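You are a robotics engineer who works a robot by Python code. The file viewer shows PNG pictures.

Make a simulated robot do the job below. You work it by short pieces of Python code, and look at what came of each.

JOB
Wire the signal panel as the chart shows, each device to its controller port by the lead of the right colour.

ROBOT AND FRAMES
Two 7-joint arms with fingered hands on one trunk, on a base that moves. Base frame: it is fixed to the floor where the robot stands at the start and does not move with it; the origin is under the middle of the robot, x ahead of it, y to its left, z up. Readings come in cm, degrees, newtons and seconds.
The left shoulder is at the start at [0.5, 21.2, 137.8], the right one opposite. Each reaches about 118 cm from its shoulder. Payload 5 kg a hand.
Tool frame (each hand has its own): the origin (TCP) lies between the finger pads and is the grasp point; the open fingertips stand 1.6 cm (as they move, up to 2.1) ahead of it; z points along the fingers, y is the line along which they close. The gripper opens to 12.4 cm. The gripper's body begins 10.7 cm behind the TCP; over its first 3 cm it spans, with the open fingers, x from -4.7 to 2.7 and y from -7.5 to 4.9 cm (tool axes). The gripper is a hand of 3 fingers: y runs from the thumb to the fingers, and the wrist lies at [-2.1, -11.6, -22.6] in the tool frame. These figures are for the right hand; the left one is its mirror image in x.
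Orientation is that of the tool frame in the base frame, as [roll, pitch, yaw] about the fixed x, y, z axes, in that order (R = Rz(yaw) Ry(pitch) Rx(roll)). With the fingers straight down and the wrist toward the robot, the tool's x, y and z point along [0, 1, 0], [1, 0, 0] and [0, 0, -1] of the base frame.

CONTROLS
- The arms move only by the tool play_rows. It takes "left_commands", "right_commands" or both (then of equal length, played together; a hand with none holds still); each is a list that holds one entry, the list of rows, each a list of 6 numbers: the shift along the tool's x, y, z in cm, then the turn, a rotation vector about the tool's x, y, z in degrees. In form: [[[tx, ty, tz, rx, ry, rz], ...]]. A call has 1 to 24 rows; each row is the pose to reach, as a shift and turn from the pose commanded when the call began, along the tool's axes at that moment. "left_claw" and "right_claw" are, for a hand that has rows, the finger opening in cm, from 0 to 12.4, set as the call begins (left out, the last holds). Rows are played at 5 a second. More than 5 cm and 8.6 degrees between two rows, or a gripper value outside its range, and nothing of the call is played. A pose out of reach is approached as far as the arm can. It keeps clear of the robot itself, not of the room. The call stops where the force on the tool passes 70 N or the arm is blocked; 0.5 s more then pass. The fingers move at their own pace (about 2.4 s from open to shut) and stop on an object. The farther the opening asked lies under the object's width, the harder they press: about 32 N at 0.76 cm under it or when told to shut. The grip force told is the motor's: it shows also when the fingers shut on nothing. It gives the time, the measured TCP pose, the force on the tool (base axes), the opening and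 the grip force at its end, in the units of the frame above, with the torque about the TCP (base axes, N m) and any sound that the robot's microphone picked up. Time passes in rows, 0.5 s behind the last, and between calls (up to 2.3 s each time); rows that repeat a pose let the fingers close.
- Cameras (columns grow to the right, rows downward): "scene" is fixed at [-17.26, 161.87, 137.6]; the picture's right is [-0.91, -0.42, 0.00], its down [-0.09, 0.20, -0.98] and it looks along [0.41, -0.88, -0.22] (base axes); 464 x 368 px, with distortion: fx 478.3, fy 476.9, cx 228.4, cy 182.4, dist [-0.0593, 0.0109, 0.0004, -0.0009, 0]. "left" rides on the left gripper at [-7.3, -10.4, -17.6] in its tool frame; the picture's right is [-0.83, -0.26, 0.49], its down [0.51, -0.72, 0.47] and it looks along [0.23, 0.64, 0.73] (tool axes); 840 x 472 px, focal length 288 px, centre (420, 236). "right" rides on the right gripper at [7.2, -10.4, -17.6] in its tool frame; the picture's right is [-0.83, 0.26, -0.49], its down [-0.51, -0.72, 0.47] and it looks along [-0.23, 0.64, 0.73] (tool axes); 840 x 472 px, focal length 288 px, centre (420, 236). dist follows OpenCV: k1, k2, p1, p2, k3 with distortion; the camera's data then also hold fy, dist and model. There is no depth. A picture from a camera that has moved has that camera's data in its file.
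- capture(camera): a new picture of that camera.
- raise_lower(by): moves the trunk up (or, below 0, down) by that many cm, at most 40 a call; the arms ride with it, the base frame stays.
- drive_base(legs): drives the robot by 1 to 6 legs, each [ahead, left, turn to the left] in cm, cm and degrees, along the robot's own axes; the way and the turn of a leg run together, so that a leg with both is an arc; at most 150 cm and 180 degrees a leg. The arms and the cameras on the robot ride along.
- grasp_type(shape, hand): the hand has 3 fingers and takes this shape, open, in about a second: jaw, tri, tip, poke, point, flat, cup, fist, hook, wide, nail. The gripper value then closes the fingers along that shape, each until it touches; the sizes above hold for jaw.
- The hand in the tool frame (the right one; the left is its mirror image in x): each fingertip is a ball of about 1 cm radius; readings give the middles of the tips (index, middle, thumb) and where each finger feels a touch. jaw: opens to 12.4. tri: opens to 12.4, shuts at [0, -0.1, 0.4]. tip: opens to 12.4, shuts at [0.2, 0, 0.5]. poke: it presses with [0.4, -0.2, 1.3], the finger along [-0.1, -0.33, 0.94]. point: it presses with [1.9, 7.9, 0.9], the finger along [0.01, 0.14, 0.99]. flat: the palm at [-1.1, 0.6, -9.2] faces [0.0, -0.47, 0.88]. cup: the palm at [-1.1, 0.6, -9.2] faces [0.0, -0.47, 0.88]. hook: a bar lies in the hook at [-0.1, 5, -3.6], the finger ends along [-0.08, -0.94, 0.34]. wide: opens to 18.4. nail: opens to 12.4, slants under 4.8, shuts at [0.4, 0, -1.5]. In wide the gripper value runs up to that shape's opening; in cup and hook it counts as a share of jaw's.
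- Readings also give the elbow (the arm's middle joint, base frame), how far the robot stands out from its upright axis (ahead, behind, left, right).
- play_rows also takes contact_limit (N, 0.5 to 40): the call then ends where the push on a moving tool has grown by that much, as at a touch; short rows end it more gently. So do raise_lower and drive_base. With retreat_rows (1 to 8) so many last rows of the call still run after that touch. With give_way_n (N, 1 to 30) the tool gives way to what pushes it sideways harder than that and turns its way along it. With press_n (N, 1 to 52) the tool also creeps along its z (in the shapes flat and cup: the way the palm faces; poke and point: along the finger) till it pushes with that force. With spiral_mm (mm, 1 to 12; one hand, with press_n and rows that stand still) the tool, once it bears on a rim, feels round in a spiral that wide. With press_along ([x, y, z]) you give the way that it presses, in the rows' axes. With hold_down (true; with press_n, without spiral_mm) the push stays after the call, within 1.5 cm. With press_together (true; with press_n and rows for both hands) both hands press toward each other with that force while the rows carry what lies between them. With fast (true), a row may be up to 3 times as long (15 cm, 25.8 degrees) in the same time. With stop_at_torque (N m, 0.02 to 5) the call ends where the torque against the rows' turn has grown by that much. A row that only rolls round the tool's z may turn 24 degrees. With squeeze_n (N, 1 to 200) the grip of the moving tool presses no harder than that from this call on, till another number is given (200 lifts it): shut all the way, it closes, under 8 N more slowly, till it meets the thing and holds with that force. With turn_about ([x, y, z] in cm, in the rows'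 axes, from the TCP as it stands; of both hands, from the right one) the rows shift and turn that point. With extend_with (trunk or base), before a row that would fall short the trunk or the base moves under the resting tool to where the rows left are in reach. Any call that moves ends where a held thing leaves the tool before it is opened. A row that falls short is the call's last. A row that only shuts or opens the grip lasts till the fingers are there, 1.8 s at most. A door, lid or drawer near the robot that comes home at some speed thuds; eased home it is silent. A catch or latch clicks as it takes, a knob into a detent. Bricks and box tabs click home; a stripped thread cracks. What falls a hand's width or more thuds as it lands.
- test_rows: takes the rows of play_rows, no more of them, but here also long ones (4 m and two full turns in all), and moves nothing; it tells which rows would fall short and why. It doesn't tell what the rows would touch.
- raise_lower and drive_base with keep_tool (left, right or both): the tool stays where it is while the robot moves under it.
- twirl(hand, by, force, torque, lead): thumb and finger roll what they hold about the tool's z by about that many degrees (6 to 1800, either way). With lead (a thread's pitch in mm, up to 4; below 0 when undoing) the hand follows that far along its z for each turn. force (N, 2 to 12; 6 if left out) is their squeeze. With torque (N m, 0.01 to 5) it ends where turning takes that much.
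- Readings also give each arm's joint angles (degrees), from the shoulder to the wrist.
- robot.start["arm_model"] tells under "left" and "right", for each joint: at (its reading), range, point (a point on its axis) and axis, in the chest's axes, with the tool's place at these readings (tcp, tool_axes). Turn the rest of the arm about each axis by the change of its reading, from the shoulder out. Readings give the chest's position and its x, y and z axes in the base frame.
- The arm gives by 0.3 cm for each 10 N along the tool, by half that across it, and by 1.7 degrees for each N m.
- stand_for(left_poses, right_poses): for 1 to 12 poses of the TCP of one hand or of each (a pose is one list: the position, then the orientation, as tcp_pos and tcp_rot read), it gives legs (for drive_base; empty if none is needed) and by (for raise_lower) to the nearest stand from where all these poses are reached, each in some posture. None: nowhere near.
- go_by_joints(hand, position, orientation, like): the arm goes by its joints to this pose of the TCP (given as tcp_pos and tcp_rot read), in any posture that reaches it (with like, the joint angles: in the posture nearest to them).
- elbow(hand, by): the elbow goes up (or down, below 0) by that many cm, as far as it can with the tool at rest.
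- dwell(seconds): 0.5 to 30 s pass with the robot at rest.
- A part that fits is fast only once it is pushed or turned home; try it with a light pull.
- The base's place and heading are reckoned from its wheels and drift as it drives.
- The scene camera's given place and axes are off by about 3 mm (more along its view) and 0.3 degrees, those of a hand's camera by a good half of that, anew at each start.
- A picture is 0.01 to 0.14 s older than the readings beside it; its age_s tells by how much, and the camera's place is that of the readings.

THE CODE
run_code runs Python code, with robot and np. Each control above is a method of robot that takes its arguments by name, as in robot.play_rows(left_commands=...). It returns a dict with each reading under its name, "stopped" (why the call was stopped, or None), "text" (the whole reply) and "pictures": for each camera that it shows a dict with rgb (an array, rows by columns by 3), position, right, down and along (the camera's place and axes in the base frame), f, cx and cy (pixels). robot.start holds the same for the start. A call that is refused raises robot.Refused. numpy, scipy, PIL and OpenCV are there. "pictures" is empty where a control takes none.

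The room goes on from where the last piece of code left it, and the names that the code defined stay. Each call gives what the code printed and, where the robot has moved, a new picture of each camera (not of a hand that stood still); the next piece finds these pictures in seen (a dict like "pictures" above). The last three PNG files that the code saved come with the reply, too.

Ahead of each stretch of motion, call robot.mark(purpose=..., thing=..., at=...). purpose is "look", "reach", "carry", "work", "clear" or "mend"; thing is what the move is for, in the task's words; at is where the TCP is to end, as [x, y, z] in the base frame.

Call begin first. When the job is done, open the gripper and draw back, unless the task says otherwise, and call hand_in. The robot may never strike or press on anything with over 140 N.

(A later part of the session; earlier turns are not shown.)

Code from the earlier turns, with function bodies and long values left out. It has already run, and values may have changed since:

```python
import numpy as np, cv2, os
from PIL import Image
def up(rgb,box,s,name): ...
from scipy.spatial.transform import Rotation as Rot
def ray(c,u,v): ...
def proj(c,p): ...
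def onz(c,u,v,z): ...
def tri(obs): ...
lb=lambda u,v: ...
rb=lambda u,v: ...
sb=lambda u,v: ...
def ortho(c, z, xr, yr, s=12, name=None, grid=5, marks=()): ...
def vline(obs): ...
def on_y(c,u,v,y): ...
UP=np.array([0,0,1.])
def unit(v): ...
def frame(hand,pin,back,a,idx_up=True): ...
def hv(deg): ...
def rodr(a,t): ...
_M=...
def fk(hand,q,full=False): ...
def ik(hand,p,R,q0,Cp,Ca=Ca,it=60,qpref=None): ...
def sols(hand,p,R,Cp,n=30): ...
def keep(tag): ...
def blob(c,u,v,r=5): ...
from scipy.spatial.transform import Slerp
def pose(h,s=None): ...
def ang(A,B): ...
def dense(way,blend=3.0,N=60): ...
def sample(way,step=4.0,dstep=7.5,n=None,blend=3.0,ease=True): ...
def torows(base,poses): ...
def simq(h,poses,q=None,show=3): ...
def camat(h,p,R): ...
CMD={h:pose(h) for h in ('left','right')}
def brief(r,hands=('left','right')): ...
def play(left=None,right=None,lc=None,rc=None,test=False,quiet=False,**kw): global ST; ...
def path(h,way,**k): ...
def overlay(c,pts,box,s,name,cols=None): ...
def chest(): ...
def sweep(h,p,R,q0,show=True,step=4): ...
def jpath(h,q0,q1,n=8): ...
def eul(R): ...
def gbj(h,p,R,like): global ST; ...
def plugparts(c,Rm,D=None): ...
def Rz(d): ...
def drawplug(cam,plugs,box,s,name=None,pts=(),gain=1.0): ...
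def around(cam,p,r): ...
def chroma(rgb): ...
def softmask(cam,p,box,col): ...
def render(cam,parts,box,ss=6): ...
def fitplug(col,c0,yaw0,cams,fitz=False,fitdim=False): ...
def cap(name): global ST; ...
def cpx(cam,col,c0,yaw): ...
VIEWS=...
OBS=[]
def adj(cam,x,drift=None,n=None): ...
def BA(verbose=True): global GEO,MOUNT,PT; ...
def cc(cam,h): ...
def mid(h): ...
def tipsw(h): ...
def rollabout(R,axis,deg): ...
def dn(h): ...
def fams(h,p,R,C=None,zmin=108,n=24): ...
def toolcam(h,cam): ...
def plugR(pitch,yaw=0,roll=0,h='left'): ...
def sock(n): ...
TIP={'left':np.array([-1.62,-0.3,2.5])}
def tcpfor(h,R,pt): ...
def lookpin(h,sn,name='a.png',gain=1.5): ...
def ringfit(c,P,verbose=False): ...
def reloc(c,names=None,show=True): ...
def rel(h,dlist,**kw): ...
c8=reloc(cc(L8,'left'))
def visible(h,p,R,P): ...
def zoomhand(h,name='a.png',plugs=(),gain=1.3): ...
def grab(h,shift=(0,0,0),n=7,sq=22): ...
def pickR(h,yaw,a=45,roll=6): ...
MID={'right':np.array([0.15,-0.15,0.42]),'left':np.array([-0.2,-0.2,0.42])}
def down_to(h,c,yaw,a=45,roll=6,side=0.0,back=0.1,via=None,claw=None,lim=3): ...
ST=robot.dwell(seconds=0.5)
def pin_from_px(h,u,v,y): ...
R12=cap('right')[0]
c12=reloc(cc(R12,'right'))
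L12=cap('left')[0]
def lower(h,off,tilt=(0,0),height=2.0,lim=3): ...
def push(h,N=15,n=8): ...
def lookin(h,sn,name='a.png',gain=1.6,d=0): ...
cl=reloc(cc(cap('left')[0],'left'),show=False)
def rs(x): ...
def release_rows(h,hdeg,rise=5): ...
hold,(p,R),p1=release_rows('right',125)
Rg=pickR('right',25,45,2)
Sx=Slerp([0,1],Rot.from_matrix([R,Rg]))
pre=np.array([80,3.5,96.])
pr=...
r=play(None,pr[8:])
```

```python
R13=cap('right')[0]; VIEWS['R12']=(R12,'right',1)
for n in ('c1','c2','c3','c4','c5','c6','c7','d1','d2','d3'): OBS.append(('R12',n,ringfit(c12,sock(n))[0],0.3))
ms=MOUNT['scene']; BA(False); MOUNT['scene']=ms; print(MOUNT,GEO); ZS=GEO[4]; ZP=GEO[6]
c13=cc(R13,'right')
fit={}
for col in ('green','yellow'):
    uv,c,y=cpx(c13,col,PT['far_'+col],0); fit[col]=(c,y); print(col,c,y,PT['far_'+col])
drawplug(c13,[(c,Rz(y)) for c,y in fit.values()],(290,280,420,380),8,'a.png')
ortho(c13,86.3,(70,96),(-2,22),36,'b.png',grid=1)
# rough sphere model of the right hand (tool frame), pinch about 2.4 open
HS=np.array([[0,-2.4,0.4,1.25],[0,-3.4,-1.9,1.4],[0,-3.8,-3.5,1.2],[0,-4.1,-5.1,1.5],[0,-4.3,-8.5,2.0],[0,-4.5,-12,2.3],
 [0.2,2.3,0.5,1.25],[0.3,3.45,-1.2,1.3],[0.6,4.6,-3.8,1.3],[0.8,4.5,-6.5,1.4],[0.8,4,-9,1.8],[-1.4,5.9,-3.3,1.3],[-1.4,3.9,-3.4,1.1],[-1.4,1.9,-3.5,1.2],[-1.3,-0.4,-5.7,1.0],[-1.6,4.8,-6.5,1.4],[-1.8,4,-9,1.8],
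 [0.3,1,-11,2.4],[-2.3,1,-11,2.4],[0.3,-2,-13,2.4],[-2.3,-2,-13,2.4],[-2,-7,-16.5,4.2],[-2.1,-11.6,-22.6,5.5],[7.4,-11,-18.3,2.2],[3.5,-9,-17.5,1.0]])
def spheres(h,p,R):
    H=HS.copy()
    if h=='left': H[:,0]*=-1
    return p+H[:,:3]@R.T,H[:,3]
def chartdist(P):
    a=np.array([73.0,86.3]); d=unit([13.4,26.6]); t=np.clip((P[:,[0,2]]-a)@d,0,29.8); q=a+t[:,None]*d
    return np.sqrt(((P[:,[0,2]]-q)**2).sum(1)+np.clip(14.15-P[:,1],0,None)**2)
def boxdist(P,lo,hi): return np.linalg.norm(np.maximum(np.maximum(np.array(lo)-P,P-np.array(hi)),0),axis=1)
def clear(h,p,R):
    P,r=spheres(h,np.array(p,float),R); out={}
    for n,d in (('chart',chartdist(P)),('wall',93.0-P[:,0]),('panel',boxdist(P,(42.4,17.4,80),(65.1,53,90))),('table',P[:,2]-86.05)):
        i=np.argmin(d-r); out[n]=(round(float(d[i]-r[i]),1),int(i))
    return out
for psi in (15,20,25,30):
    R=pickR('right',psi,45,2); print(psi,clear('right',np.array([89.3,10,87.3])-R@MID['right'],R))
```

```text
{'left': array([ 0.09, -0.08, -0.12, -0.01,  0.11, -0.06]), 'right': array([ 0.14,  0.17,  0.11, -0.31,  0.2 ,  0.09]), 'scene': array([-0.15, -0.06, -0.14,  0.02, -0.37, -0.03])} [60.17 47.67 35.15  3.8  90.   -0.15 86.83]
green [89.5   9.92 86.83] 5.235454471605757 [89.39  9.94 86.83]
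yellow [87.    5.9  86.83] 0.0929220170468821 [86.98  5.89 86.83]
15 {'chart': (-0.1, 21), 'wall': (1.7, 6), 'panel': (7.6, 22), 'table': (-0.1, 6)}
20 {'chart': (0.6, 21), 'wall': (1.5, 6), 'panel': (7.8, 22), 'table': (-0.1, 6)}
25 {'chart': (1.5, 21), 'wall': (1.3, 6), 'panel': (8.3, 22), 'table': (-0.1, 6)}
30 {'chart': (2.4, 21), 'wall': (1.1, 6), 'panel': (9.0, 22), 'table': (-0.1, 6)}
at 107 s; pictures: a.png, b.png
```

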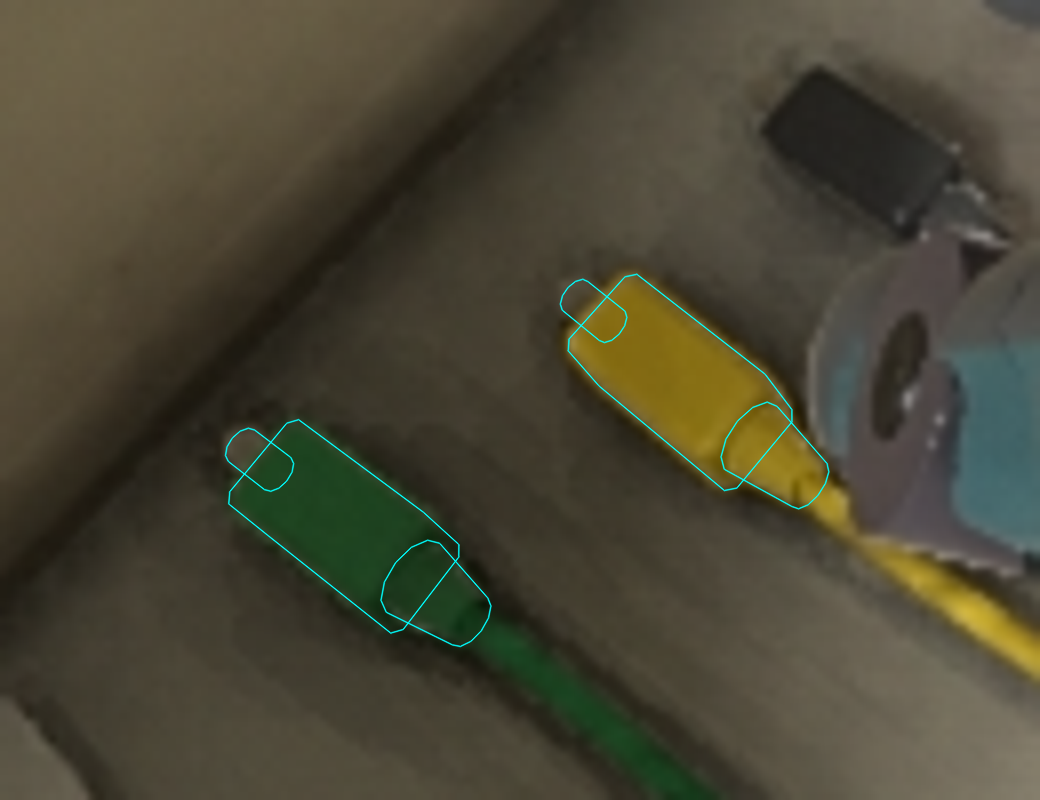

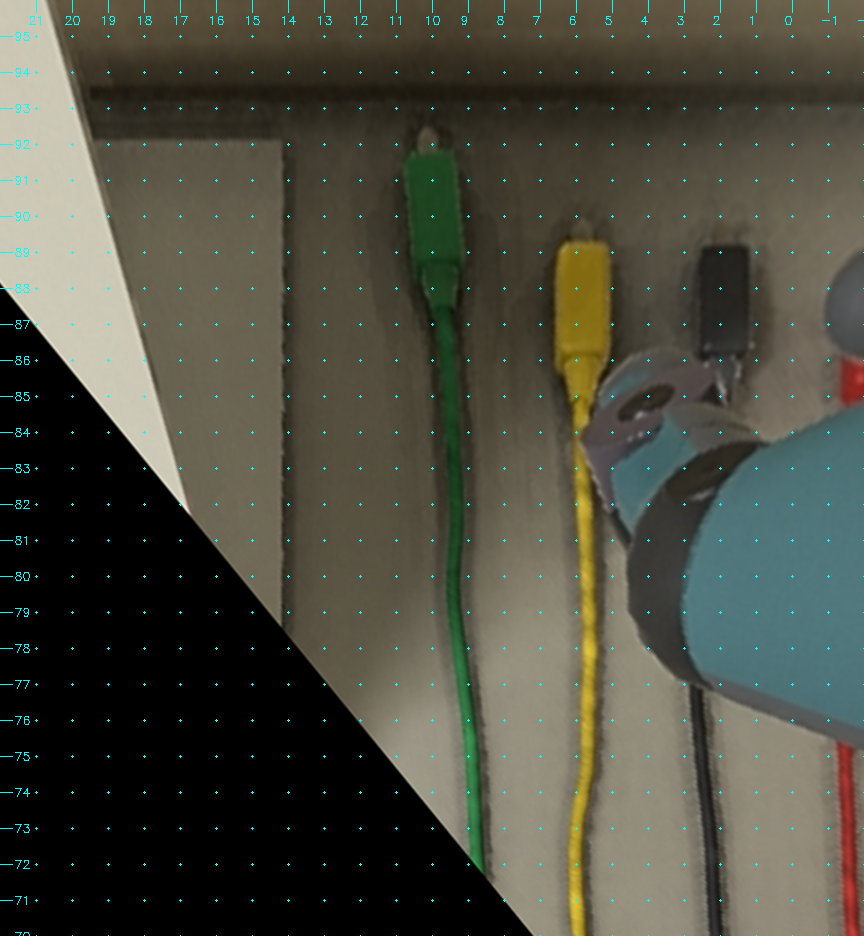

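```python
def down_path(h,c,yaw,a=45,roll=2.5,side=0.0,back=0.1,via=None):
    R=pickR(h,yaw,a,roll)
    g=np.array([c[0],c[1],87.3])-back*hv(yaw)+side*hv(yaw+90)-R@MID[h]
    fast=path(h,(via or [])+[(g+[0,0,2.2]-0.5*hv(yaw),R),(g+[0,0,0.9],R)],step=2.8,blend=1.0)
    slow=[(g+[0,0,z],R) for z in (0.5,0.25,0.1,-0.05,-0.2,-0.35)]
    return fast,slow
def minclear(h,ps):
    out={}
    for i,(p,R) in enumerate(ps):
        for k,v in clear(h,p,R).items():
            if k not in out or v[0]<out[k][0]: out[k]=v+(i,)
    return out
def P1h(h,ps,**k): return play(ps if h=='left' else None,ps if h=='right' else None,**k)
def go_down(h,fast,slow,lim=3):
    r=P1h(h,fast,quiet=True)
    if r['stopped']: brief(r,[h]); raise RuntimeError('stopped')
    r=P1h(h,slow,contact_limit=lim); CMD[h]=(pose(h)[0],slow[-1][1]); print('tips',np.array(tipsw(h))[[0,2]]); return r
fast,slow=down_path('right',(89.45,9.93),23)
mc=minclear('right',fast+slow[:3]); print(mc)
assert mc['chart'][0]>0.6
r=go_down('right',fast,slow)
c=zoomhand('right',plugs=[(np.array([89.45,9.93,ZP]),Rz(5))])
```

```text
{'chart': (1.2, 21, 8), 'wall': (1.4, 6, 5), 'panel': (8.3, 22, 8), 'table': (-0.0, 6, 8)}
right err [-0.02 -0.04  0.46] 0.4
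t 110.4 stopped: stopped in row 6 (right hand): the force on the tool changed by as much as was asked; the commanded pose now lies on the row's line, as far along as the tool got
right p [89.03, 9.55, 87.59] rot [-176.7, -44.7, 20.4] F [0.0, -1.1, 0.7] w 2.42 g 0.2 q [42.5, 9.3, -37.5, 72.3, -18.3, -66.8, 122.7] elb [30.39, -8.76, 100.72]
  | right_touch: [[-0.65, 2.34, 1.47], -, -]
  | right joints allow a turn about the tool's z of: [150.0, -360.0]
  | stops so far: 1
  | stopped in row 6 (right hand): the force on the tool changed by as much as was asked; the commanded pose now lies on the row's line, as far along as the tool got
tips [[90.32  7.74 87.27]
 [88.34 11.94 87.41]]
at 110 s; pictures: scene, right, a.png
```

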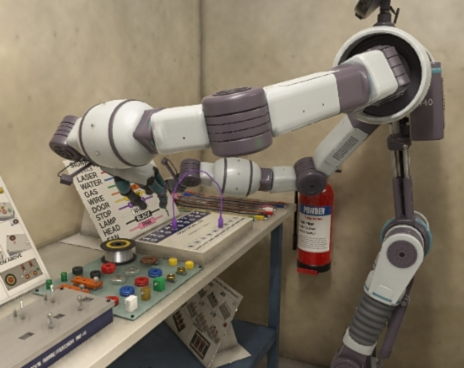

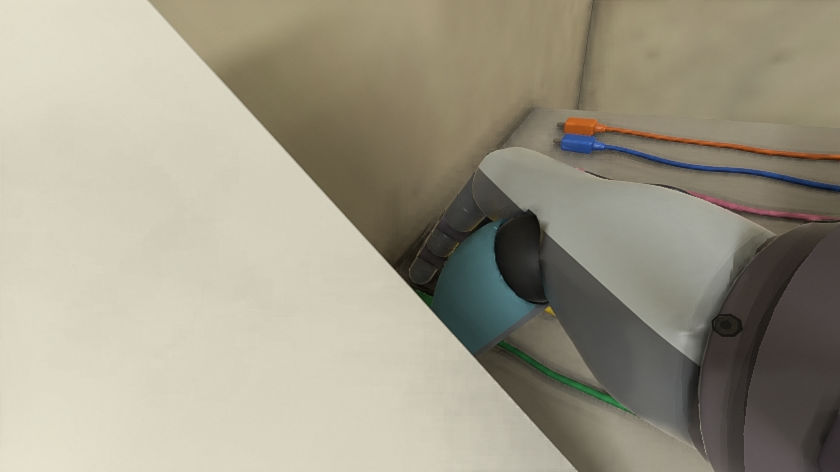

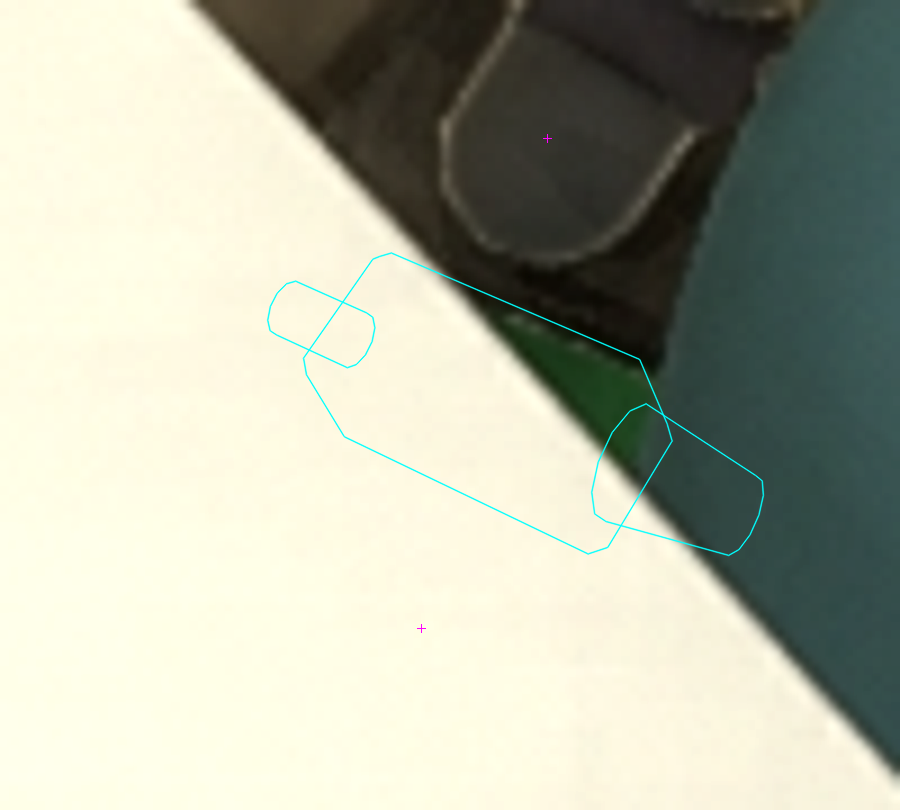

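```python
r=grab('right',shift=0.15*hv(113)+[0,0,-0.05],sq=8,n=8)
c=zoomhand('right')
```

```text
right err [0.16 0.06 0.01] 0.39
t 112.5 stopped: None
right p [89.13, 9.75, 87.55] rot [-176.4, -44.8, 20.1] F [0.5, -0.5, 3.2] w 1.18 g 7.9 q [42.4, 9.1, -37.4, 72.2, -18.4, -66.7, 122.8] elb [30.21, -8.64, 100.74]
  | left_mean force: [0.13, -0.05, 0.16]
  | right_mean force: [0.12, 0.37, 2.59]
  | right_touch: [[0.31, 0.68, 0.57], -, [-0.22, -1.11, 0.78]]
  | right joints allow a turn about the tool's z of: [150.0, -360.0]
  | stops so far: 1
[[0.3, 1.45, 0.52], [-1.25, -0.31, -7.03], [0.12, -1.56, 0.31]] tips [[90.22  8.64 87.33]
 [88.81 11.31 87.48]]
at 113 s; pictures: scene, right, a.png
```

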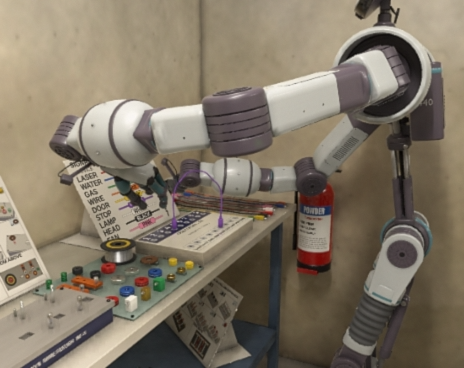

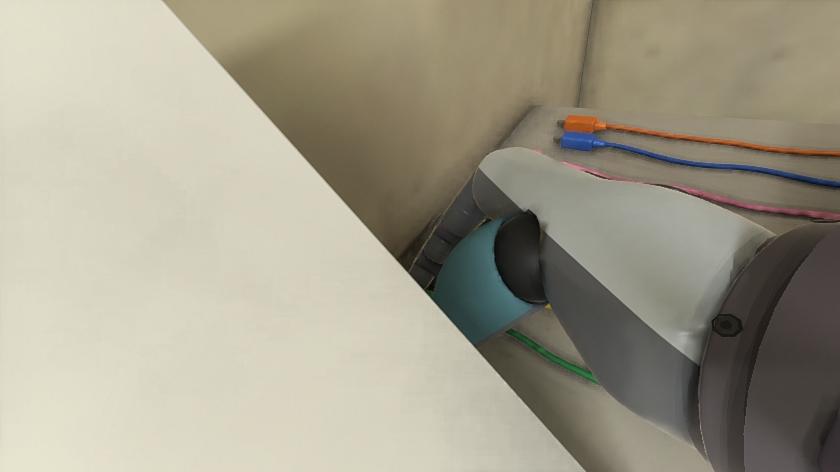

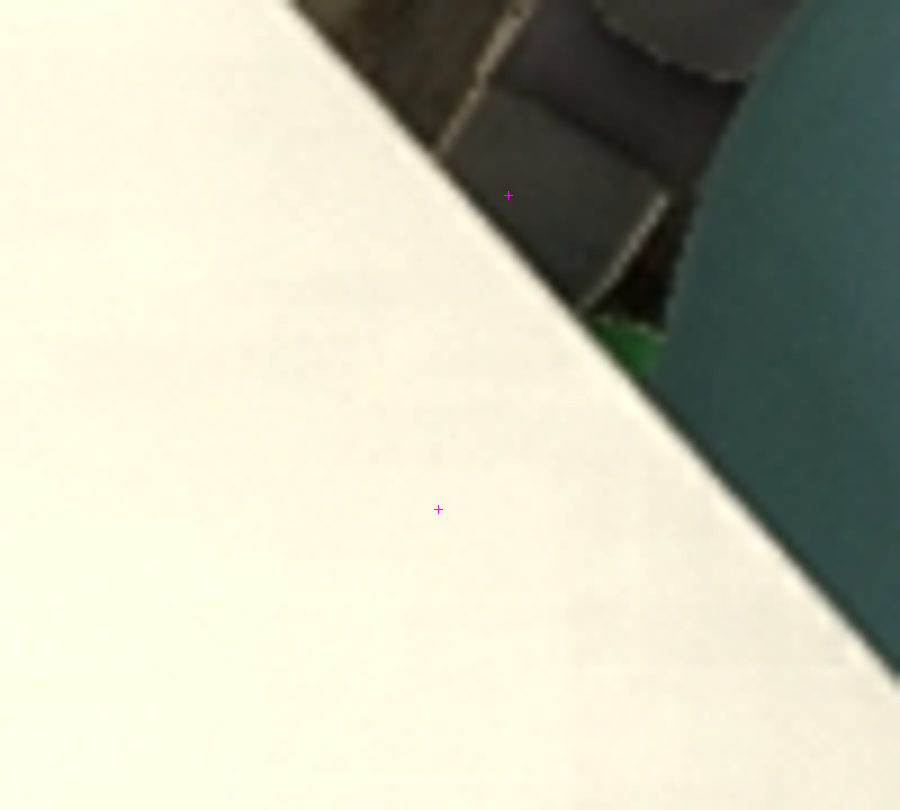

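```python
def track(h,poses,q=None):
    """joint path as the controller would take it (small min-norm steps)"""
    q=np.array(ST[h+'_joint angles'] if q is None else q,float); C,A=chest(); out=[]
    T,Ax=fk(h,q); prev=(C+A@T,A@Ax)
    for p,R in poses:
        sl=Slerp([0,1],Rot.from_matrix([prev[1],R])); q0=q.copy()
        for t in (0.25,0.5,0.75,1): q,ok=ik(h,prev[0]*(1-t)+np.array(p)*t,sl(t).as_matrix(),q,C,A,it=30)
        pts=fk(h,q,True)[2]; out.append(dict(q=q.copy(),ok=ok,E=C+A@pts[3],W=C+A@pts[5],dq=np.abs(q-q0).max())); prev=(np.array(p),R)
    return out
def report(h,poses,q=None,every=2):
    tr=track(h,poses,q)
    for i,t in enumerate(tr):
        if i%every==0 or not t['ok'] or i==len(tr)-1: print(i,'ok' if t['ok'] else 'FAIL',np.round(poses[i][0]),np.round(t['q']),'dq',round(t['dq']),'E',np.round(t['E']),'W',np.round(t['W']))
    print(minclear(h,poses)); return tr
RIR=frame('right',-UP,hv(-90),45)
TIP['right']=np.array([1.6,-0.1,2.6])
hov=tcpfor('right',RIR,sock('c6')+[0,0,2.0])
p,R=CMD['right']; Sx=Slerp([0,1],Rot.from_matrix([R,RIR])); print(ang(R,RIR))
M=lambda t:Sx(t).as_matrix()
way=[(p+[0,0,0.3],R),(p+[-1.5,-0.7,2.2],R),(np.array([79,4,96.]),R),(np.array([68,10,101.]),M(0.45)),(np.array([63,26,103.]),M(0.95)),(hov+[1,-1,3],RIR),(hov,RIR)]
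pr=sample([(p,R)]+way,step=4.5,dstep=8.3,blend=2); print(len(pr)); tr=report('right',pr)
```

```text
132.13937248388663
22
0 ok [88.  9. 89.] [ 42.  10. -37.  77. -17. -69. 121.] dq 4 E [ 30. -10. 100.] W [ 68.  13. 104.]
2 ok [82.  6. 94.] [ 36.  17. -35.  93. -15. -78. 118.] dq 8 E [ 26. -15.  98.] W [ 61.   9. 109.]
4 ok [77.  5. 97.] [ 35.  15. -31. 101. -11. -93. 117.] dq 9 E [ 25. -14.  98.] W [ 59.   9. 115.]
6 ok [74.  7. 98.] [  38.    9.  -27.  100.   -9. -109.  120.] dq 8 E [27. -9. 98.] W [ 61.  12. 119.]
7 FAIL [73.  8. 99.] [  39.    5.  -24.   99.   -9. -115.  121.] dq 6 E [28. -6. 99.] W [ 62.  12. 121.]
8 FAIL [ 71.   8. 100.] [  36.  -15.   -5.   98.  -34. -115.  103.] dq 25 E [26. 10. 99.] W [ 63.  13. 123.]
9 FAIL [ 70.   9. 100.] [  38.  -23.    4.   97.  -44. -115.   99.] dq 11 E [ 26.  15. 101.] W [ 64.  12. 124.]
10 FAIL [ 68.  10. 101.] [  41.  -23.    9.   96.  -49. -115.   99.] dq 5 E [ 28.  15. 103.] W [ 65.   8. 125.]
11 FAIL [ 67.  12. 101.] [  44.  -23.   14.   94.  -55. -115.  100.] dq 5 E [ 30.  15. 104.] W [ 67.   5. 126.]
12 FAIL [ 67.  14. 101.] [  48.  -23.   20.   93.  -61. -115.  100.] dq 7 E [ 32.  14. 106.] W [ 68.   1. 128.]
13 FAIL [ 66.  16. 102.] [  53.  -23.   28.   93.  -70. -115.   99.] dq 9 E [ 35.  14. 108.] W [ 68.  -5. 130.]
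14 FAIL [ 66.  18. 102.] [  58.  -23.   36.   96.  -82. -115.   97.] dq 11 E [ 37.  14. 111.] W [ 67. -11. 133.]
15 FAIL [ 65.  19. 102.] [  63.  -23.   45.  101.  -94. -115.   96.] dq 12 E [ 39.  13. 114.] W [ 63. -18. 136.]
16 FAIL [ 64.  21. 102.] [  68.  -23.   54.  108. -104. -115.   97.] dq 10 E [ 41.  13. 118.] W [ 57. -24. 138.]
17 FAIL [ 64.  23. 103.] [  78.  -23.   72.  119. -107. -115.  104.] dq 17 E [ 44.  12. 124.] W [ 46. -30. 136.]
18 FAIL [ 63.  25. 103.] [ 119.  -23.  147.   80. -113.  -96.  133.] dq 75 E [ 43.  14. 152.] W [ 75.  -3. 126.]
19 FAIL [ 62.  28. 100.] [ 116.  -23.  147.   79. -109.  -97.  135.] dq 5 E [ 44.  14. 149.] W [ 74.  -3. 122.]
20 FAIL [61. 30. 97.] [ 113.  -23.  147.   79. -105.  -96.  136.] dq 3 E [ 44.  14. 147.] W [ 73.  -3. 118.]
21 FAIL [60. 31. 95.] [ 111.  -23.  147.   79. -105.  -95.  136.] dq 1 E [ 45.  14. 146.] W [ 73.  -3. 116.]
{'chart': (2.1, 5, 0), 'wall': (2.4, 6, 0), 'panel': (3.2, 6, 21), 'table': (1.6, 6, 0)}
at 113 s; pictures: none, as the robot has not moved
```

```python
def jointway(h,q0,q1,n=12):
    C,A=chest(); out=[]
    for t in np.linspace(0,1,n+1):
        T,Ax=fk(h,np.array(q0)*(1-t)+np.array(q1)*t); out.append((C+A@T,A@Ax))
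    return out
C,A=chest()
q0=tr[2]['q']; 
res=sweep('right',hov+[0,0,5],RIR,[75,11,-88,65,-52,76,26],show=True)
q1=min(res,key=lambda x:abs(x[1][2]-121))[0]
pinT=unit([0.707,0,0.707])
for P_,R_ in jointway('right',q0,q1): print(np.round(P_),'z',np.round(R_[:,2],2),'pin',np.round(R_@pinT,2),clear('right',P_,R_)['chart'])
```

```text
[ 112.    5. -146.   77.   12.   66.   -9.] [ 47.  -6. 147.]
[ 107.   12. -134.   77.   -3.   65.    2.] [ 47. -11. 143.]
[ 100.   17. -120.   77.  -18.   67.   11.] [ 47. -14. 138.]
[  91.   21. -106.   77.  -32.   71.   20.] [ 46. -17. 132.]
[ 82.  22. -91.  77. -45.  77.  28.] [ 45. -18. 126.]
[ 73.  21. -76.  77. -58.  84.  34.] [ 43. -17. 119.]
[ 64.  18. -61.  77. -70.  93.  38.] [ 40. -15. 113.]
[ 56.  12. -46.  77. -82. 103.  41.] [ 38. -10. 108.]
[ 49.   4. -31.  77. -94. 114.  41.] [ 35.  -5. 104.]
[82.  6. 94.] z [ 0.64  0.3  -0.71] pin [ 0.92  0.39 -0.  ] (4.7, 1)
[85. 11. 99.] z [ 0.67  0.37 -0.64] pin [0.79 0.61 0.08] (0.3, 2)
[ 87.  17. 104.] z [ 0.69  0.44 -0.58] pin [0.61 0.79 0.09] (-1.2, 2)
[ 87.  23. 108.] z [ 0.68  0.49 -0.54] pin [0.39 0.92 0.03] (-1.1, 1)
[ 86.  28. 111.] z [ 0.67  0.55 -0.5 ] pin [ 0.19  0.98 -0.09] (-0.8, 0)
[ 84.  34. 113.] z [ 0.65  0.6  -0.47] pin [ 0.01  0.97 -0.25] (0.9, 0)
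[ 80.  38. 113.] z [ 0.61  0.65 -0.45] pin [-0.12  0.89 -0.43] (3.6, 0)
[ 76.  41. 112.] z [ 0.55  0.7  -0.45] pin [-0.19  0.77 -0.61] (6.2, 0)
[ 72.  42. 111.] z [ 0.48  0.75 -0.46] pin [-0.21  0.62 -0.76] (8.6, 0)
[ 68.  42. 108.] z [ 0.38  0.78 -0.49] pin [-0.19  0.45 -0.87] (10.6, 0)
[ 65.  40. 105.] z [ 0.27  0.79 -0.54] pin [-0.13  0.28 -0.95] (10.9, 22)
[ 62.  36. 102.] z [ 0.14  0.77 -0.62] pin [-0.06  0.13 -0.99] (10.3, 22)
[ 60.  31. 100.] z [-0.    0.71 -0.71] pin [ 0.  0. -1.] (9.3, 23)
at 113 s; pictures: none, as the robot has not moved
```

```python
def swing(h,q0,q1,pts,n=30,wts=(1,1,1,1,2,3,3)):
    """joint path near the straight one from q0 to q1 whose TCP follows the polyline pts"""
    C,A=chest(); Ps,_=dense([(np.array(p,float),np.eye(3)) for p in pts],blend=4.0); out=[]; W=1/np.array(wts,float)**2
    for t in np.linspace(0,1,n+1):
        qi=np.array(q0)*(1-t)+np.array(q1)*t; pd=A.T@(Ps[int(round(t*(len(Ps)-1)))]-C); q=qi.copy()
        for k in range(12):
            T,Ax,P_,axs=fk(h,q,True); J=np.radians(np.cross(axs,T-P_).T); Ji=(W[:,None]*J.T)@np.linalg.inv(J@(W[:,None]*J.T))
            q=qi+Ji@(pd-T+J@(q-qi))
        T,Ax=fk(h,q); out.append((C+A@T,A@Ax))
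    return out
res=sweep('right',hov+[1,-1,5],RIR,[75,11,-88,65,-52,76,26],show=False)
q1=min(res,key=lambda x:abs(x[1][2]-121))[0]
pa=np.array([78,4,97.]); qa,ok=ik('right',pa,R,q0,C,A)
sw=swing('right',qa,q1,[pa,(71,8,103),(65,22,105),hov+[1,-1,5]])
way=[(p,R),(p+[0,0,0.3],R),(p+[-1.5,-0.7,2.2],R)]+sw+[(hov,RIR)]
pr=sample(way,step=4.6,dstep=8.3,blend=1); print(len(pr)); tr=report('right',pr)
if len(pr)<=24: t=play(None,pr,test=True)
```

```text
34
0 ok [88.  9. 89.] [ 42.  10. -37.  77. -17. -69. 121.] dq 5 E [ 30. -10. 100.] W [ 68.  13. 104.]
2 ok [81.  6. 94.] [ 36.  17. -35.  94. -15. -78. 118.] dq 8 E [ 25. -15.  98.] W [ 61.   9. 109.]
4 ok [77.  5. 98.] [ 33.  23. -36. 105. -14. -77. 114.] dq 5 E [ 22. -20.  98.] W [ 55.   7. 111.]
6 ok [75.  5. 99.] [ 31.  30. -40. 109. -17. -66. 109.] dq 5 E [ 20. -25. 100.] W [ 52.   5. 110.]
8 ok [ 74.   6. 101.] [ 31.  36. -44. 112. -20. -56. 105.] dq 5 E [ 19. -29. 102.] W [ 50.   2. 108.]
10 ok [ 72.   7. 102.] [ 32.  41. -47. 113. -24. -45. 101.] dq 5 E [ 19. -32. 104.] W [ 49.   0. 108.]
12 ok [ 71.   9. 103.] [ 35.  45. -51. 113. -28. -34.  96.] dq 6 E [ 19. -35. 107.] W [ 49.  -2. 108.]
14 ok [ 70.  11. 103.] [ 38.  48. -54. 112. -32. -23.  91.] dq 6 E [ 20. -37. 109.] W [ 49.  -4. 108.]
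16 ok [ 69.  13. 104.] [ 41.  49. -57. 110. -37. -11.  87.] dq 6 E [ 21. -37. 111.] W [ 51.  -5. 108.]
18 ok [ 68.  15. 104.] [ 44.  48. -57. 108. -42.   2.  82.] dq 7 E [ 22. -37. 111.] W [ 53.  -5. 109.]
20 ok [ 67.  17. 104.] [ 46.  46. -57. 105. -46.  16.  76.] dq 7 E [ 24. -36. 111.] W [ 56.  -5. 110.]
22 ok [ 66.  20. 105.] [ 50.  43. -57. 101. -49.  30.  69.] dq 7 E [ 27. -34. 112.] W [ 59.  -4. 112.]
24 ok [ 65.  22. 104.] [ 54.  40. -59.  97. -51.  43.  61.] dq 7 E [ 30. -32. 113.] W [ 62.  -2. 113.]
26 ok [ 64.  24. 104.] [ 58.  36. -62.  92. -53.  55.  54.] dq 6 E [ 33. -29. 114.] W [ 65.   1. 115.]
28 ok [ 63.  26. 102.] [ 63.  31. -65.  87. -56.  67.  47.] dq 6 E [ 36. -25. 115.] W [ 68.   5. 116.]
30 ok [ 62.  28. 101.] [ 68.  26. -69.  81. -58.  79.  39.] dq 6 E [ 40. -21. 117.] W [ 71.  11. 117.]
32 ok [60. 30. 97.] [ 69.  20. -73.  75. -61.  86.  32.] dq 3 E [ 42. -16. 117.] W [ 72.  16. 115.]
33 ok [60. 31. 95.] [ 68.  19. -74.  74. -62.  85.  31.] dq 1 E [ 41. -16. 116.] W [ 72.  16. 112.]
{'chart': (2.1, 5, 0), 'wall': (2.5, 6, 0), 'panel': (3.2, 6, 33), 'table': (1.7, 6, 0)}
at 113 s; pictures: none, as the robot has not moved
```

```python
for n in ('d1','d2','d3','d4','d5','d7','d9'):
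  for hh in (90,108):
    res=sweep('right',sock(n)+[0,0.7,2.3],frame('right',-UP,hv(hh),45),[45,-10,-60,95,-20,-100,25],show=False)
    if res:
        rg=_M['right']['rg']; b=max(res,key=lambda x:np.min(np.minimum(x[0]-rg[:,0],rg[:,1]-x[0]))); print(n,hh,len(res),np.round(b[0]),np.round(b[1]))
for n in ('c1','c3','c6','c9'):
  for hh in (90,105):
    res=sweep('left',sock(n)+[0,0.7,2.3],frame('left',-UP,hv(hh),45),[65,54,-78,101,125,-84,-157],show=False)
    if res:
        rg=_M['left']['rg']; b=max(res,key=lambda x:np.min(np.minimum(x[0]-rg[:,0],rg[:,1]-x[0]))); print(n,hh,len(res),np.round(b[0]),np.round(b[1]),clear('left',sock(n)+[0,0.7,2.3],frame('left',-UP,hv(hh),45))['chart'])
```

```text
no ik
d1 108 2 [  43.  -22.  -79.   76.  -25. -114.   32.] [ 27.  18. 103.]
no ik
d2 108 5 [  36.  -19.  -72.   83.  -36. -112.   24.] [23. 15. 99.]
no ik
d3 108 7 [  28.  -17.  -66.   89.  -46. -108.   16.] [18. 14. 96.]
d4 90 2 [  23.  -22.  -56.   85.  -59. -112.   19.] [14. 18. 97.]
d4 108 8 [  23.  -15.  -61.   95.  -51. -104.   10.] [14. 12. 94.]
d5 90 3 [  22.  -19.  -55.   90.  -59. -112.   16.] [14. 15. 95.]
d5 108 9 [  21.  -11.  -60.  100.  -51. -104.    8.] [13.  9. 93.]
d7 90 6 [  16.  -14.  -50.  101.  -62. -108.   10.] [10. 11. 93.]
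d7 108 11 [  16.   -6.  -55.  109.  -52. -100.    2.] [10.  5. 91.]
d9 90 7 [  12.   -9.  -45.  109.  -62. -104.    5.] [ 7.  7. 91.]
d9 108 13 [  9.  -3. -46. 117. -53. -93.  -5.] [ 4.  2. 90.]
no ik
c1 105 10 [  46.   48.  -39.   73.  111. -106. -163.] [ 24.  73. 113.] (9.8, 22)
no ik
c3 105 15 [  48.   47.  -46.   79.  114.  -98. -158.] [ 25.  73. 113.] (9.8, 22)
c6 90 11 [  56.   37.  -55.   76.  112. -103. -160.] [ 32.  66. 113.] (5.6, 23)
c6 105 19 [  49.   41.  -48.   84.  111.  -93. -149.] [ 28.  68. 111.] (9.9, 22)
c9 90 15 [  59.   30.  -62.   77.  113.  -95. -154.] [ 36.  61. 113.] (5.6, 23)
c9 105 22 [  53.   34.  -56.   85.  110.  -85. -143.] [ 32.  64. 110.] (9.9, 22)
at 113 s; pictures: none, as the robot has not moved
```

```python
print('machine corners on floor',onz(c8,543,125,0),onz(c8,400,108,0),onz(c8,610,0,0),'|',onz(cl,548,165,0),onz(cl,680,35,0))
print('top corner',tri([(c8,292,96),(cc(L12,'left'),328,74)]),'front',tri([(c8,543,126),(cc(L12,'left'),548,165)]))
print('feet',onz(c8,575,192,3),onz(c8,535,238,3))
ST0=ST
def bestq(h,p,R,seed,db):
    C,A=chest(); global ST
    keepST=ST; ST=dict(ST); ST['chest position']=list(C+np.array(db))
    try:
        import io,contextlib
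        with contextlib.redirect_stdout(io.StringIO()): res=sweep(h,p,R,seed,show=False)
    finally: ST=keepST
    if not res: return None
    rg=_M[h]['rg']; res=[x for x in res if x[1][2]>(108 if h=='left' else 0)] or res
    b=max(res,key=lambda x:np.min(np.minimum(x[0]-rg[:,0],rg[:,1]-x[0]))); return round(np.min(np.minimum(b[0]-rg[:,0],rg[:,1]-b[0]))),np.round(b[0]),np.round(b[1])
for db in ((0,14,0),(-5,14,0),(4,14,0)):
    print(db)
    for n,hh in (('d1',108),('d3',100),('d4',95),('d9',90)): print('  R',n,bestq('right',sock(n)+[0,0.7,2.3],frame('right',-UP,hv(hh),45),[35,-10,-60,95,-40,-100,15],db))
    for n,hh in (('c1',105),('c2',95),('c6',90),('c9',90)): print('  L',n,bestq('left',sock(n)+[0,0.7,2.3],frame('left',-UP,hv(hh),45),[55,40,-55,80,112,-95,-155],db))
    print('  L near pink',bestq('left',(46.6,-8.8,87.5),frame('left',hv(180),UP,45),[70,0,-90,70,120,-70,-40],db))
    print('  R far pink',bestq('right',(89.3,-9,87.5),frame('right',hv(0),UP,45),[42,10,-37,72,-18,-67,122],db))
    print('  R far orange',bestq('right',(86.3,-16,87.5),frame('right',hv(0),UP,45),[42,10,-37,72,-18,-67,122],db))
```

```text
machine corners on floor [-63.42  19.9    0.  ] [-319.04  -83.92    0.  ] [-64.56  72.13  -0.  ] | [-64.76  17.74   0.  ] [-66.19  86.62   0.  ]
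top corner (array([-63.74,  17.67, 120.45]), [0.21, 0.21]) front (array([-55.35,  22.78,   7.96]), [0.49, 0.49])
feet [-21.04   8.94   3.  ] [-23.53 -24.06   3.  ]
(0, 14, 0)
  R d1 (10, array([  21.,  -13.,  -59.,   98.,  -52., -103.,    8.]), array([13., 25., 93.]))
  R d3 (12, array([  16.,  -11.,  -53.,  104.,  -57., -103.,    6.]), array([10., 23., 92.]))
  R d4 (11, array([  15.,  -10.,  -50.,  106.,  -59., -104.,    6.]), array([ 9., 22., 92.]))
  R d9 (19, array([  6.,  -2., -33., 122., -56., -96.,  -3.]), array([ 2., 14., 90.]))
  L c1 (19, array([  48.,   44.,  -47.,   82.,  112.,  -95., -153.]), array([ 27.,  84., 112.]))
  L c2 (14, array([  55.,   40.,  -55.,   79.,  114.,  -99., -158.]), array([ 31.,  82., 113.]))
  L c6 (19, array([  58.,   27.,  -59.,   77.,  110.,  -96., -152.]), array([ 36.,  72., 111.]))
  L c9 (23, array([  60.,   18.,  -62.,   72.,  108.,  -92., -148.]), array([ 39.,  65., 111.]))
  L near pink (8, array([ 67., -15., -89.,  41., 123., -68., -35.]), array([ 40.,  38., 115.]))
  R far pink (44, array([ 42.,  22., -26.,  68., -18., -68., 128.]), array([ 28.,  -6., 102.]))
  R far orange (48, array([ 36.,  25., -18.,  72., -17., -65., 123.]), array([ 25.,  -9., 101.]))
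(-5, 14, 0)
  R d1 (11, array([  27.,  -12.,  -59.,   94.,  -45., -103.,   11.]), array([13., 24., 95.]))
  R d3 (11, array([  23.,  -10.,  -52.,   99.,  -51., -104.,    8.]), array([10., 22., 93.]))
  R d4 (12, array([  19.,  -11.,  -47.,  101.,  -56., -102.,    6.]), array([ 8., 23., 93.]))
  R d9 (19, array([ 10.,  -4., -30., 116., -54., -94.,  -4.]), array([ 1., 16., 90.]))
  L c1 (16, array([  53.,   39.,  -48.,   72.,  111.,  -99., -156.]), array([ 25.,  81., 112.]))
  L c2 (10, array([  59.,   35.,  -56.,   68.,  112., -102., -162.]), array([ 29.,  78., 114.]))
  L c6 (15, array([  62.,   23.,  -60.,   65.,  110., -100., -157.]), array([ 34.,  69., 113.]))
  L c9 (18, array([  63.,   13.,  -62.,   61.,  108.,  -95., -154.]), array([ 36.,  61., 113.]))
  L near pink None
  R far pink (42, array([ 49.,  19., -27.,  56., -19., -63., 129.]), array([ 28.,  -3., 105.]))
  R far orange (46, array([ 45.,  25., -25.,  61., -16., -61., 126.]), array([ 25.,  -8., 105.]))
(4, 14, 0)
  R d1 (10, array([  18.,  -12.,  -63.,  101.,  -54., -105.,    8.]), array([15., 24., 93.]))
  R d3 (11, array([  12.,  -11.,  -55.,  107.,  -61., -104.,    5.]), array([10., 23., 91.]))
  R d4 (12, array([   9.,  -11.,  -51.,  110.,  -64., -103.,    4.]), array([ 8., 23., 91.]))
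  R d9 (18, array([  1.,  -2., -35., 126., -59., -96.,  -3.]), array([ 2., 14., 90.]))
  L c1 (21, array([  45.,   47.,  -46.,   89.,  113.,  -92., -151.]), array([ 28.,  87., 112.]))
  L c2 (17, array([  52.,   44.,  -55.,   86.,  114.,  -96., -155.]), array([ 32.,  84., 113.]))
  L c6 (22, array([  58.,   32.,  -65.,   84.,  114.,  -91., -150.]), array([ 39.,  76., 112.]))
  L c9 (26, array([  60.,   22.,  -67.,   80.,  111.,  -86., -146.]), array([ 42.,  68., 111.]))
  L near pink (12, array([ 67., -11., -91.,  52., 121., -63., -30.]), array([ 44.,  41., 114.]))
  R far pink (45, array([ 35.,  22., -20.,  77., -21., -70., 125.]), array([ 28.,  -6., 100.]))
  R far orange (47, array([ 31.,  27., -17.,  80., -17., -68., 123.]), array([ 25., -10., 100.]))
at 113 s; pictures: none, as the robot has not moved
```

```python
RID=frame('right',-UP,hv(100),45)
p,R=CMD['right']; Sx=Slerp([0,1],Rot.from_matrix([R,RID])); M=lambda t:Sx(t).as_matrix()
pr=sample([(p,R),(p+[0,0,0.4],R),(p+[-1.5,-0.7,2.4],R),(np.array([79,4,97.]),R),(np.array([67,4,108.]),M(0.25))],step=3.8,blend=1.5)
tr=report('right',pr)
assert minclear('right',pr)['chart'][0]>1 and min(t['E'][1] for t in tr)>-19
robot.mark(purpose='carry',thing='green lead, far plug to GAS',at=[47.9,43.5,95])
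r=play(None,pr,rc=0,squeeze_n=20); print(r['right_fingertips'])
```

```text
0 ok [88.  9. 89.] [ 42.  10. -37.  76. -18. -69. 122.] dq 3 E [ 30.  -9. 100.] W [ 68.  13. 104.]
2 ok [84.  7. 93.] [ 38.  15. -35.  89. -15. -76. 118.] dq 7 E [ 27. -13.  99.] W [ 63.  10. 108.]
4 ok [79.  4. 97.] [ 35.  19. -34. 101. -13. -83. 115.] dq 6 E [ 24. -17.  98.] W [ 58.   7. 112.]
6 ok [ 73.   4. 102.] [ 37.  24. -36. 111.  -9. -93. 104.] dq 5 E [ 25. -20. 100.] W [ 54.   8. 118.]
8 ok [ 68.   4. 107.] [  40.   27.  -39.  120.   -5. -103.   93.] dq 5 E [ 26. -23. 102.] W [ 50.   8. 124.]
9 ok [ 67.   4. 108.] [  41.   27.  -39.  122.   -4. -106.   91.] dq 3 E [ 27. -23. 103.] W [ 49.   8. 125.]
{'chart': (1.9, 5, 0), 'wall': (2.1, 6, 0), 'panel': (9.6, 22, 0), 'table': (1.4, 6, 0)}
Traceback (most recent call last):
  File "code75", line 6, in <module>
    assert minclear('right',pr)['chart'][0]>1 and min(t['E'][1] for t in tr)>-19
           ^^^^^^^^^^^^^^^^^^^^^^^^^^^^^^^^^^^^^^^^^^^^^^^^^^^^^^^^^^^^^^^^^^^^^
AssertionError
at 113 s; pictures: none, as the robot has not moved
```

```python
pr=sample([(p,R),(p+[0,0,0.4],R),(p+[-1.5,-0.7,2.4],R),(np.array([81,4.5,95.]),R)],step=3,blend=1.5)
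tr=report('right',pr); assert minclear('right',pr)['chart'][0]>1 and min(t['E'][1] for t in tr)>-17
robot.mark(purpose='carry',thing='green lead, far plug to GAS',at=[47.9,43.5,95])
r=play(None,pr,rc=0,squeeze_n=20); print(r['right_fingertips'])
assert not r['stopped']
ST=robot.drive_base(legs=[[2,13,0]],keep_tool='right'); brief(ST); print(ST['robot x, y, heading'],ST['chest position'])
CMD={h:pose(h) for h in ('left','right')}
```

```text
0 ok [89. 10. 89.] [ 42.  10. -37.  75. -18. -68. 122.] dq 2 E [ 30.  -9. 100.] W [ 68.  13. 104.]
2 ok [85.  7. 92.] [ 39.  13. -36.  85. -16. -73. 119.] dq 5 E [ 28. -12.  99.] W [ 65.  11. 107.]
4 ok [82.  5. 94.] [ 36.  17. -35.  93. -14. -78. 117.] dq 4 E [ 26. -15.  99.] W [ 62.   8. 109.]
5 ok [81.  4. 95.] [ 36.  18. -34.  96. -14. -79. 117.] dq 2 E [ 25. -16.  99.] W [ 61.   8. 110.]
{'chart': (1.8, 5, 0), 'wall': (1.8, 6, 0), 'panel': (9.2, 22, 0), 'table': (1.0, 6, 0)}
right err [-0.11 -0.08 -0.23] 0.1
t 114.2 stopped: None
right p [80.89, 4.42, 94.77] rot [-176.4, -44.8, 20.2] F [0.0, -0.4, -0.3] w 1.02 g 9.3 q [35.2, 17.5, -33.7, 95.4, -14.1, -78.2, 116.6] elb [24.75, -15.36, 98.38]
  | right_touch: [[0.1, 0.72, 0.52], -, [-0.01, -0.73, 0.29]]
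  | right joints allow a turn about the tool's z of: [130.0, -360.0]
  | stops so far: 1
[[0.3, 1.45, 0.52], [-1.21, -0.25, -7.07], [0.02, -1.53, 0.29]]
t 118.0 stopped: None
left p [52.15, 77.82, 105.82] rot [168.4, -33.5, -72.5] F [0.7, -0.1, -0.2] w 3.49 g 0.2 q [68.8, 69.7, -69.0, 81.0, 129.3, -114.8, -159.6] elb [20.89, 95.69, 129.42]
right p [80.78, 4.29, 94.76] rot [-176.6, -44.8, 20.1] F [0.0, 0.1, -0.9] w 1.24 g 8.7 q [30.5, 29.1, -27.6, 100.3, -5.3, -73.0, 114.3] elb [22.31, -12.17, 100.06]
  | right_touch: [[0.35, 0.68, 0.51], -, [0.12, -0.74, 0.27]]
  | stops so far: 1
[2.01, 30.98, -0.3] [0.65, 30.88, 138.12]
at 118 s; pictures: scene, right, left
```

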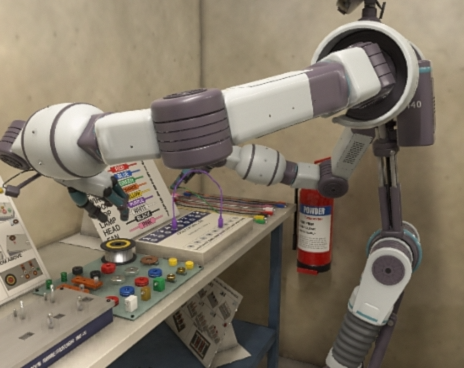

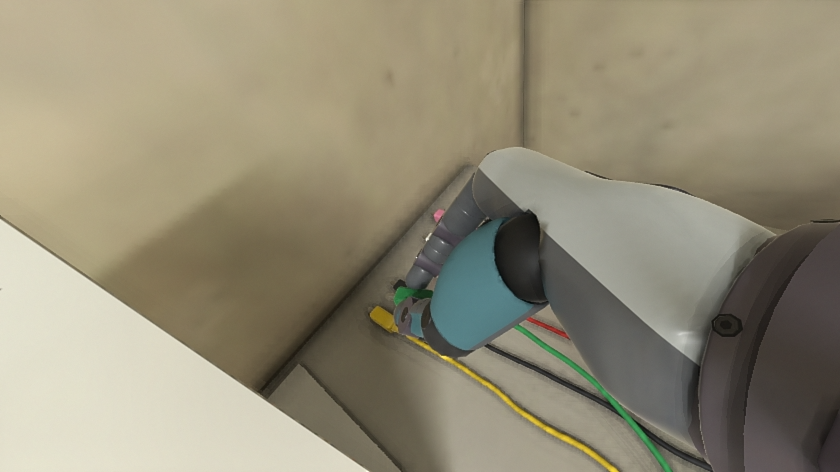

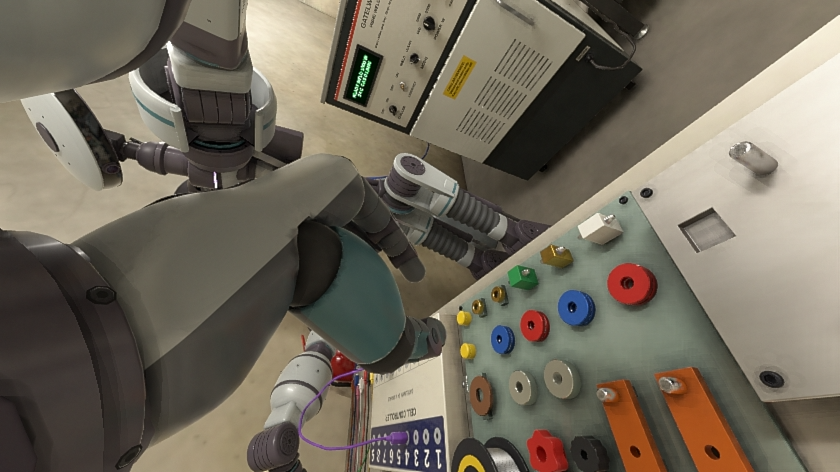

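```python
def inhand(h,name='a.png',models=(),gain=1.5):
    cam=cap(h)[0]; tc=toolcam(h,cam); box=(390,275,470,325) if h=='left' else (370,275,450,325)
    im=drawplug(tc,list(models),box,14,None,gain=gain)
    for u in range(box[0],box[2],5): cv2.line(im,(int((u-box[0]+0.5)*14),0),(int((u-box[0]+0.5)*14),10),(255,255,0),1); cv2.putText(im,str(u),(int((u-box[0])*14)-8,24),0,0.45,(255,255,0),1)
    for v in range(box[1],box[3],5): cv2.line(im,(0,int((v-box[1]+0.5)*14)),(10,int((v-box[1]+0.5)*14)),(255,255,0),1); cv2.putText(im,str(v),(12,int((v-box[1])*14)+12),0,0.45,(255,255,0),1)
    Image.fromarray(im).save(name); return tc
tc=inhand('right')
TIP['right']=np.array([1.5,-0.1,2.55])
hov=tcpfor('right',RID,sock('d3')+[0,0,2.0])
p,R=CMD['right']; Sx=Slerp([0,1],Rot.from_matrix([R,RID])); M=lambda t:Sx(t).as_matrix()
pr=sample([(p,R),(np.array([73,7,103.]),M(0.08)),(np.array([66,17,110.]),M(0.35)),(np.array([54,34,111.]),M(0.8)),(np.array([45.5,43,104.]),RID),(hov+[0,0,2],RID),(hov,RID)],step=4.3,dstep=8,blend=3)
print(len(pr)); tr=report('right',pr); print([round(np.linalg.norm(p-[46.6,9.2,87])) for p,R in pr])
t=play(None,pr,test=True)
```

```text
20
0 ok [79.  5. 96.] [ 30.  30. -28. 104.  -5. -76. 113.] dq 3 E [ 22. -13. 100.] W [ 59.   8. 111.]
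2 ok [ 74.   7. 102.] [ 31.  33. -29. 115.  -3. -87. 107.] dq 6 E [ 22. -15. 101.] W [ 54.  10. 118.]
4 ok [ 70.  11. 106.] [ 37.  33. -36. 122.  -2. -99.  97.] dq 6 E [ 25. -15. 103.] W [ 51.  15. 123.]
6 ok [ 66.  16. 109.] [  44.   30.  -43.  125.   -1. -110.   85.] dq 6 E [ 30. -13. 106.] W [ 49.  21. 127.]
7 FAIL [ 65.  19. 110.] [  48.   29.  -47.  126.   -1. -115.   81.] dq 5 E [ 32. -11. 107.] W [ 48.  24. 128.]
8 FAIL [ 63.  21. 110.] [  48.   24.  -48.  126.   -5. -115.   72.] dq 9 E [ 33.  -8. 105.] W [ 47.  27. 129.]
9 FAIL [ 61.  24. 110.] [  34.    5.  -34.  126.  -30. -115.   39.] dq 33 E [27.  8. 96.] W [ 45.  31. 129.]
10 ok [ 59.  26. 111.] [  32.   -1.  -35.  125.  -37. -115.   28.] dq 11 E [25. 12. 96.] W [ 44.  34. 129.]
12 ok [ 56.  32. 111.] [  29.   -9.  -40.  123.  -49. -115.   11.] dq 8 E [23. 19. 95.] W [ 41.  41. 130.]
14 ok [ 51.  37. 109.] [  25.  -13.  -47.  120.  -56. -115.    0.] dq 4 E [19. 23. 95.] W [ 37.  47. 127.]
16 ok [ 47.  42. 105.] [  21.  -15.  -56.  115.  -61. -115.   -4.] dq 4 E [15. 25. 94.] W [ 33.  54. 122.]
18 ok [48. 43. 97.] [  18.  -12.  -56.  108.  -58. -109.    3.] dq 4 E [13. 23. 93.] W [ 34.  56. 114.]
19 ok [48. 44. 95.] [  17.  -12.  -56.  106.  -58. -108.    5.] dq 2 E [12. 22. 93.] W [ 34.  56. 112.]
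{'chart': (5.6, 1, 0), 'wall': (11.0, 6, 0), 'panel': (3.1, 6, 19), 'table': (7.1, 6, 19)}
[34, 33, 31, 30, 30, 30, 31, 31, 31, 31, 32, 33, 34, 35, 36, 36, 37, 37, 36, 35]
every row is in reach
right fingertips at the last pose, as now bent (base frame): [[49.0, 43.5, 94.4], [46.6, 47.4, 100.9], [46.1, 42.9, 94.7]]
at 118 s; pictures: scene, a.png
```

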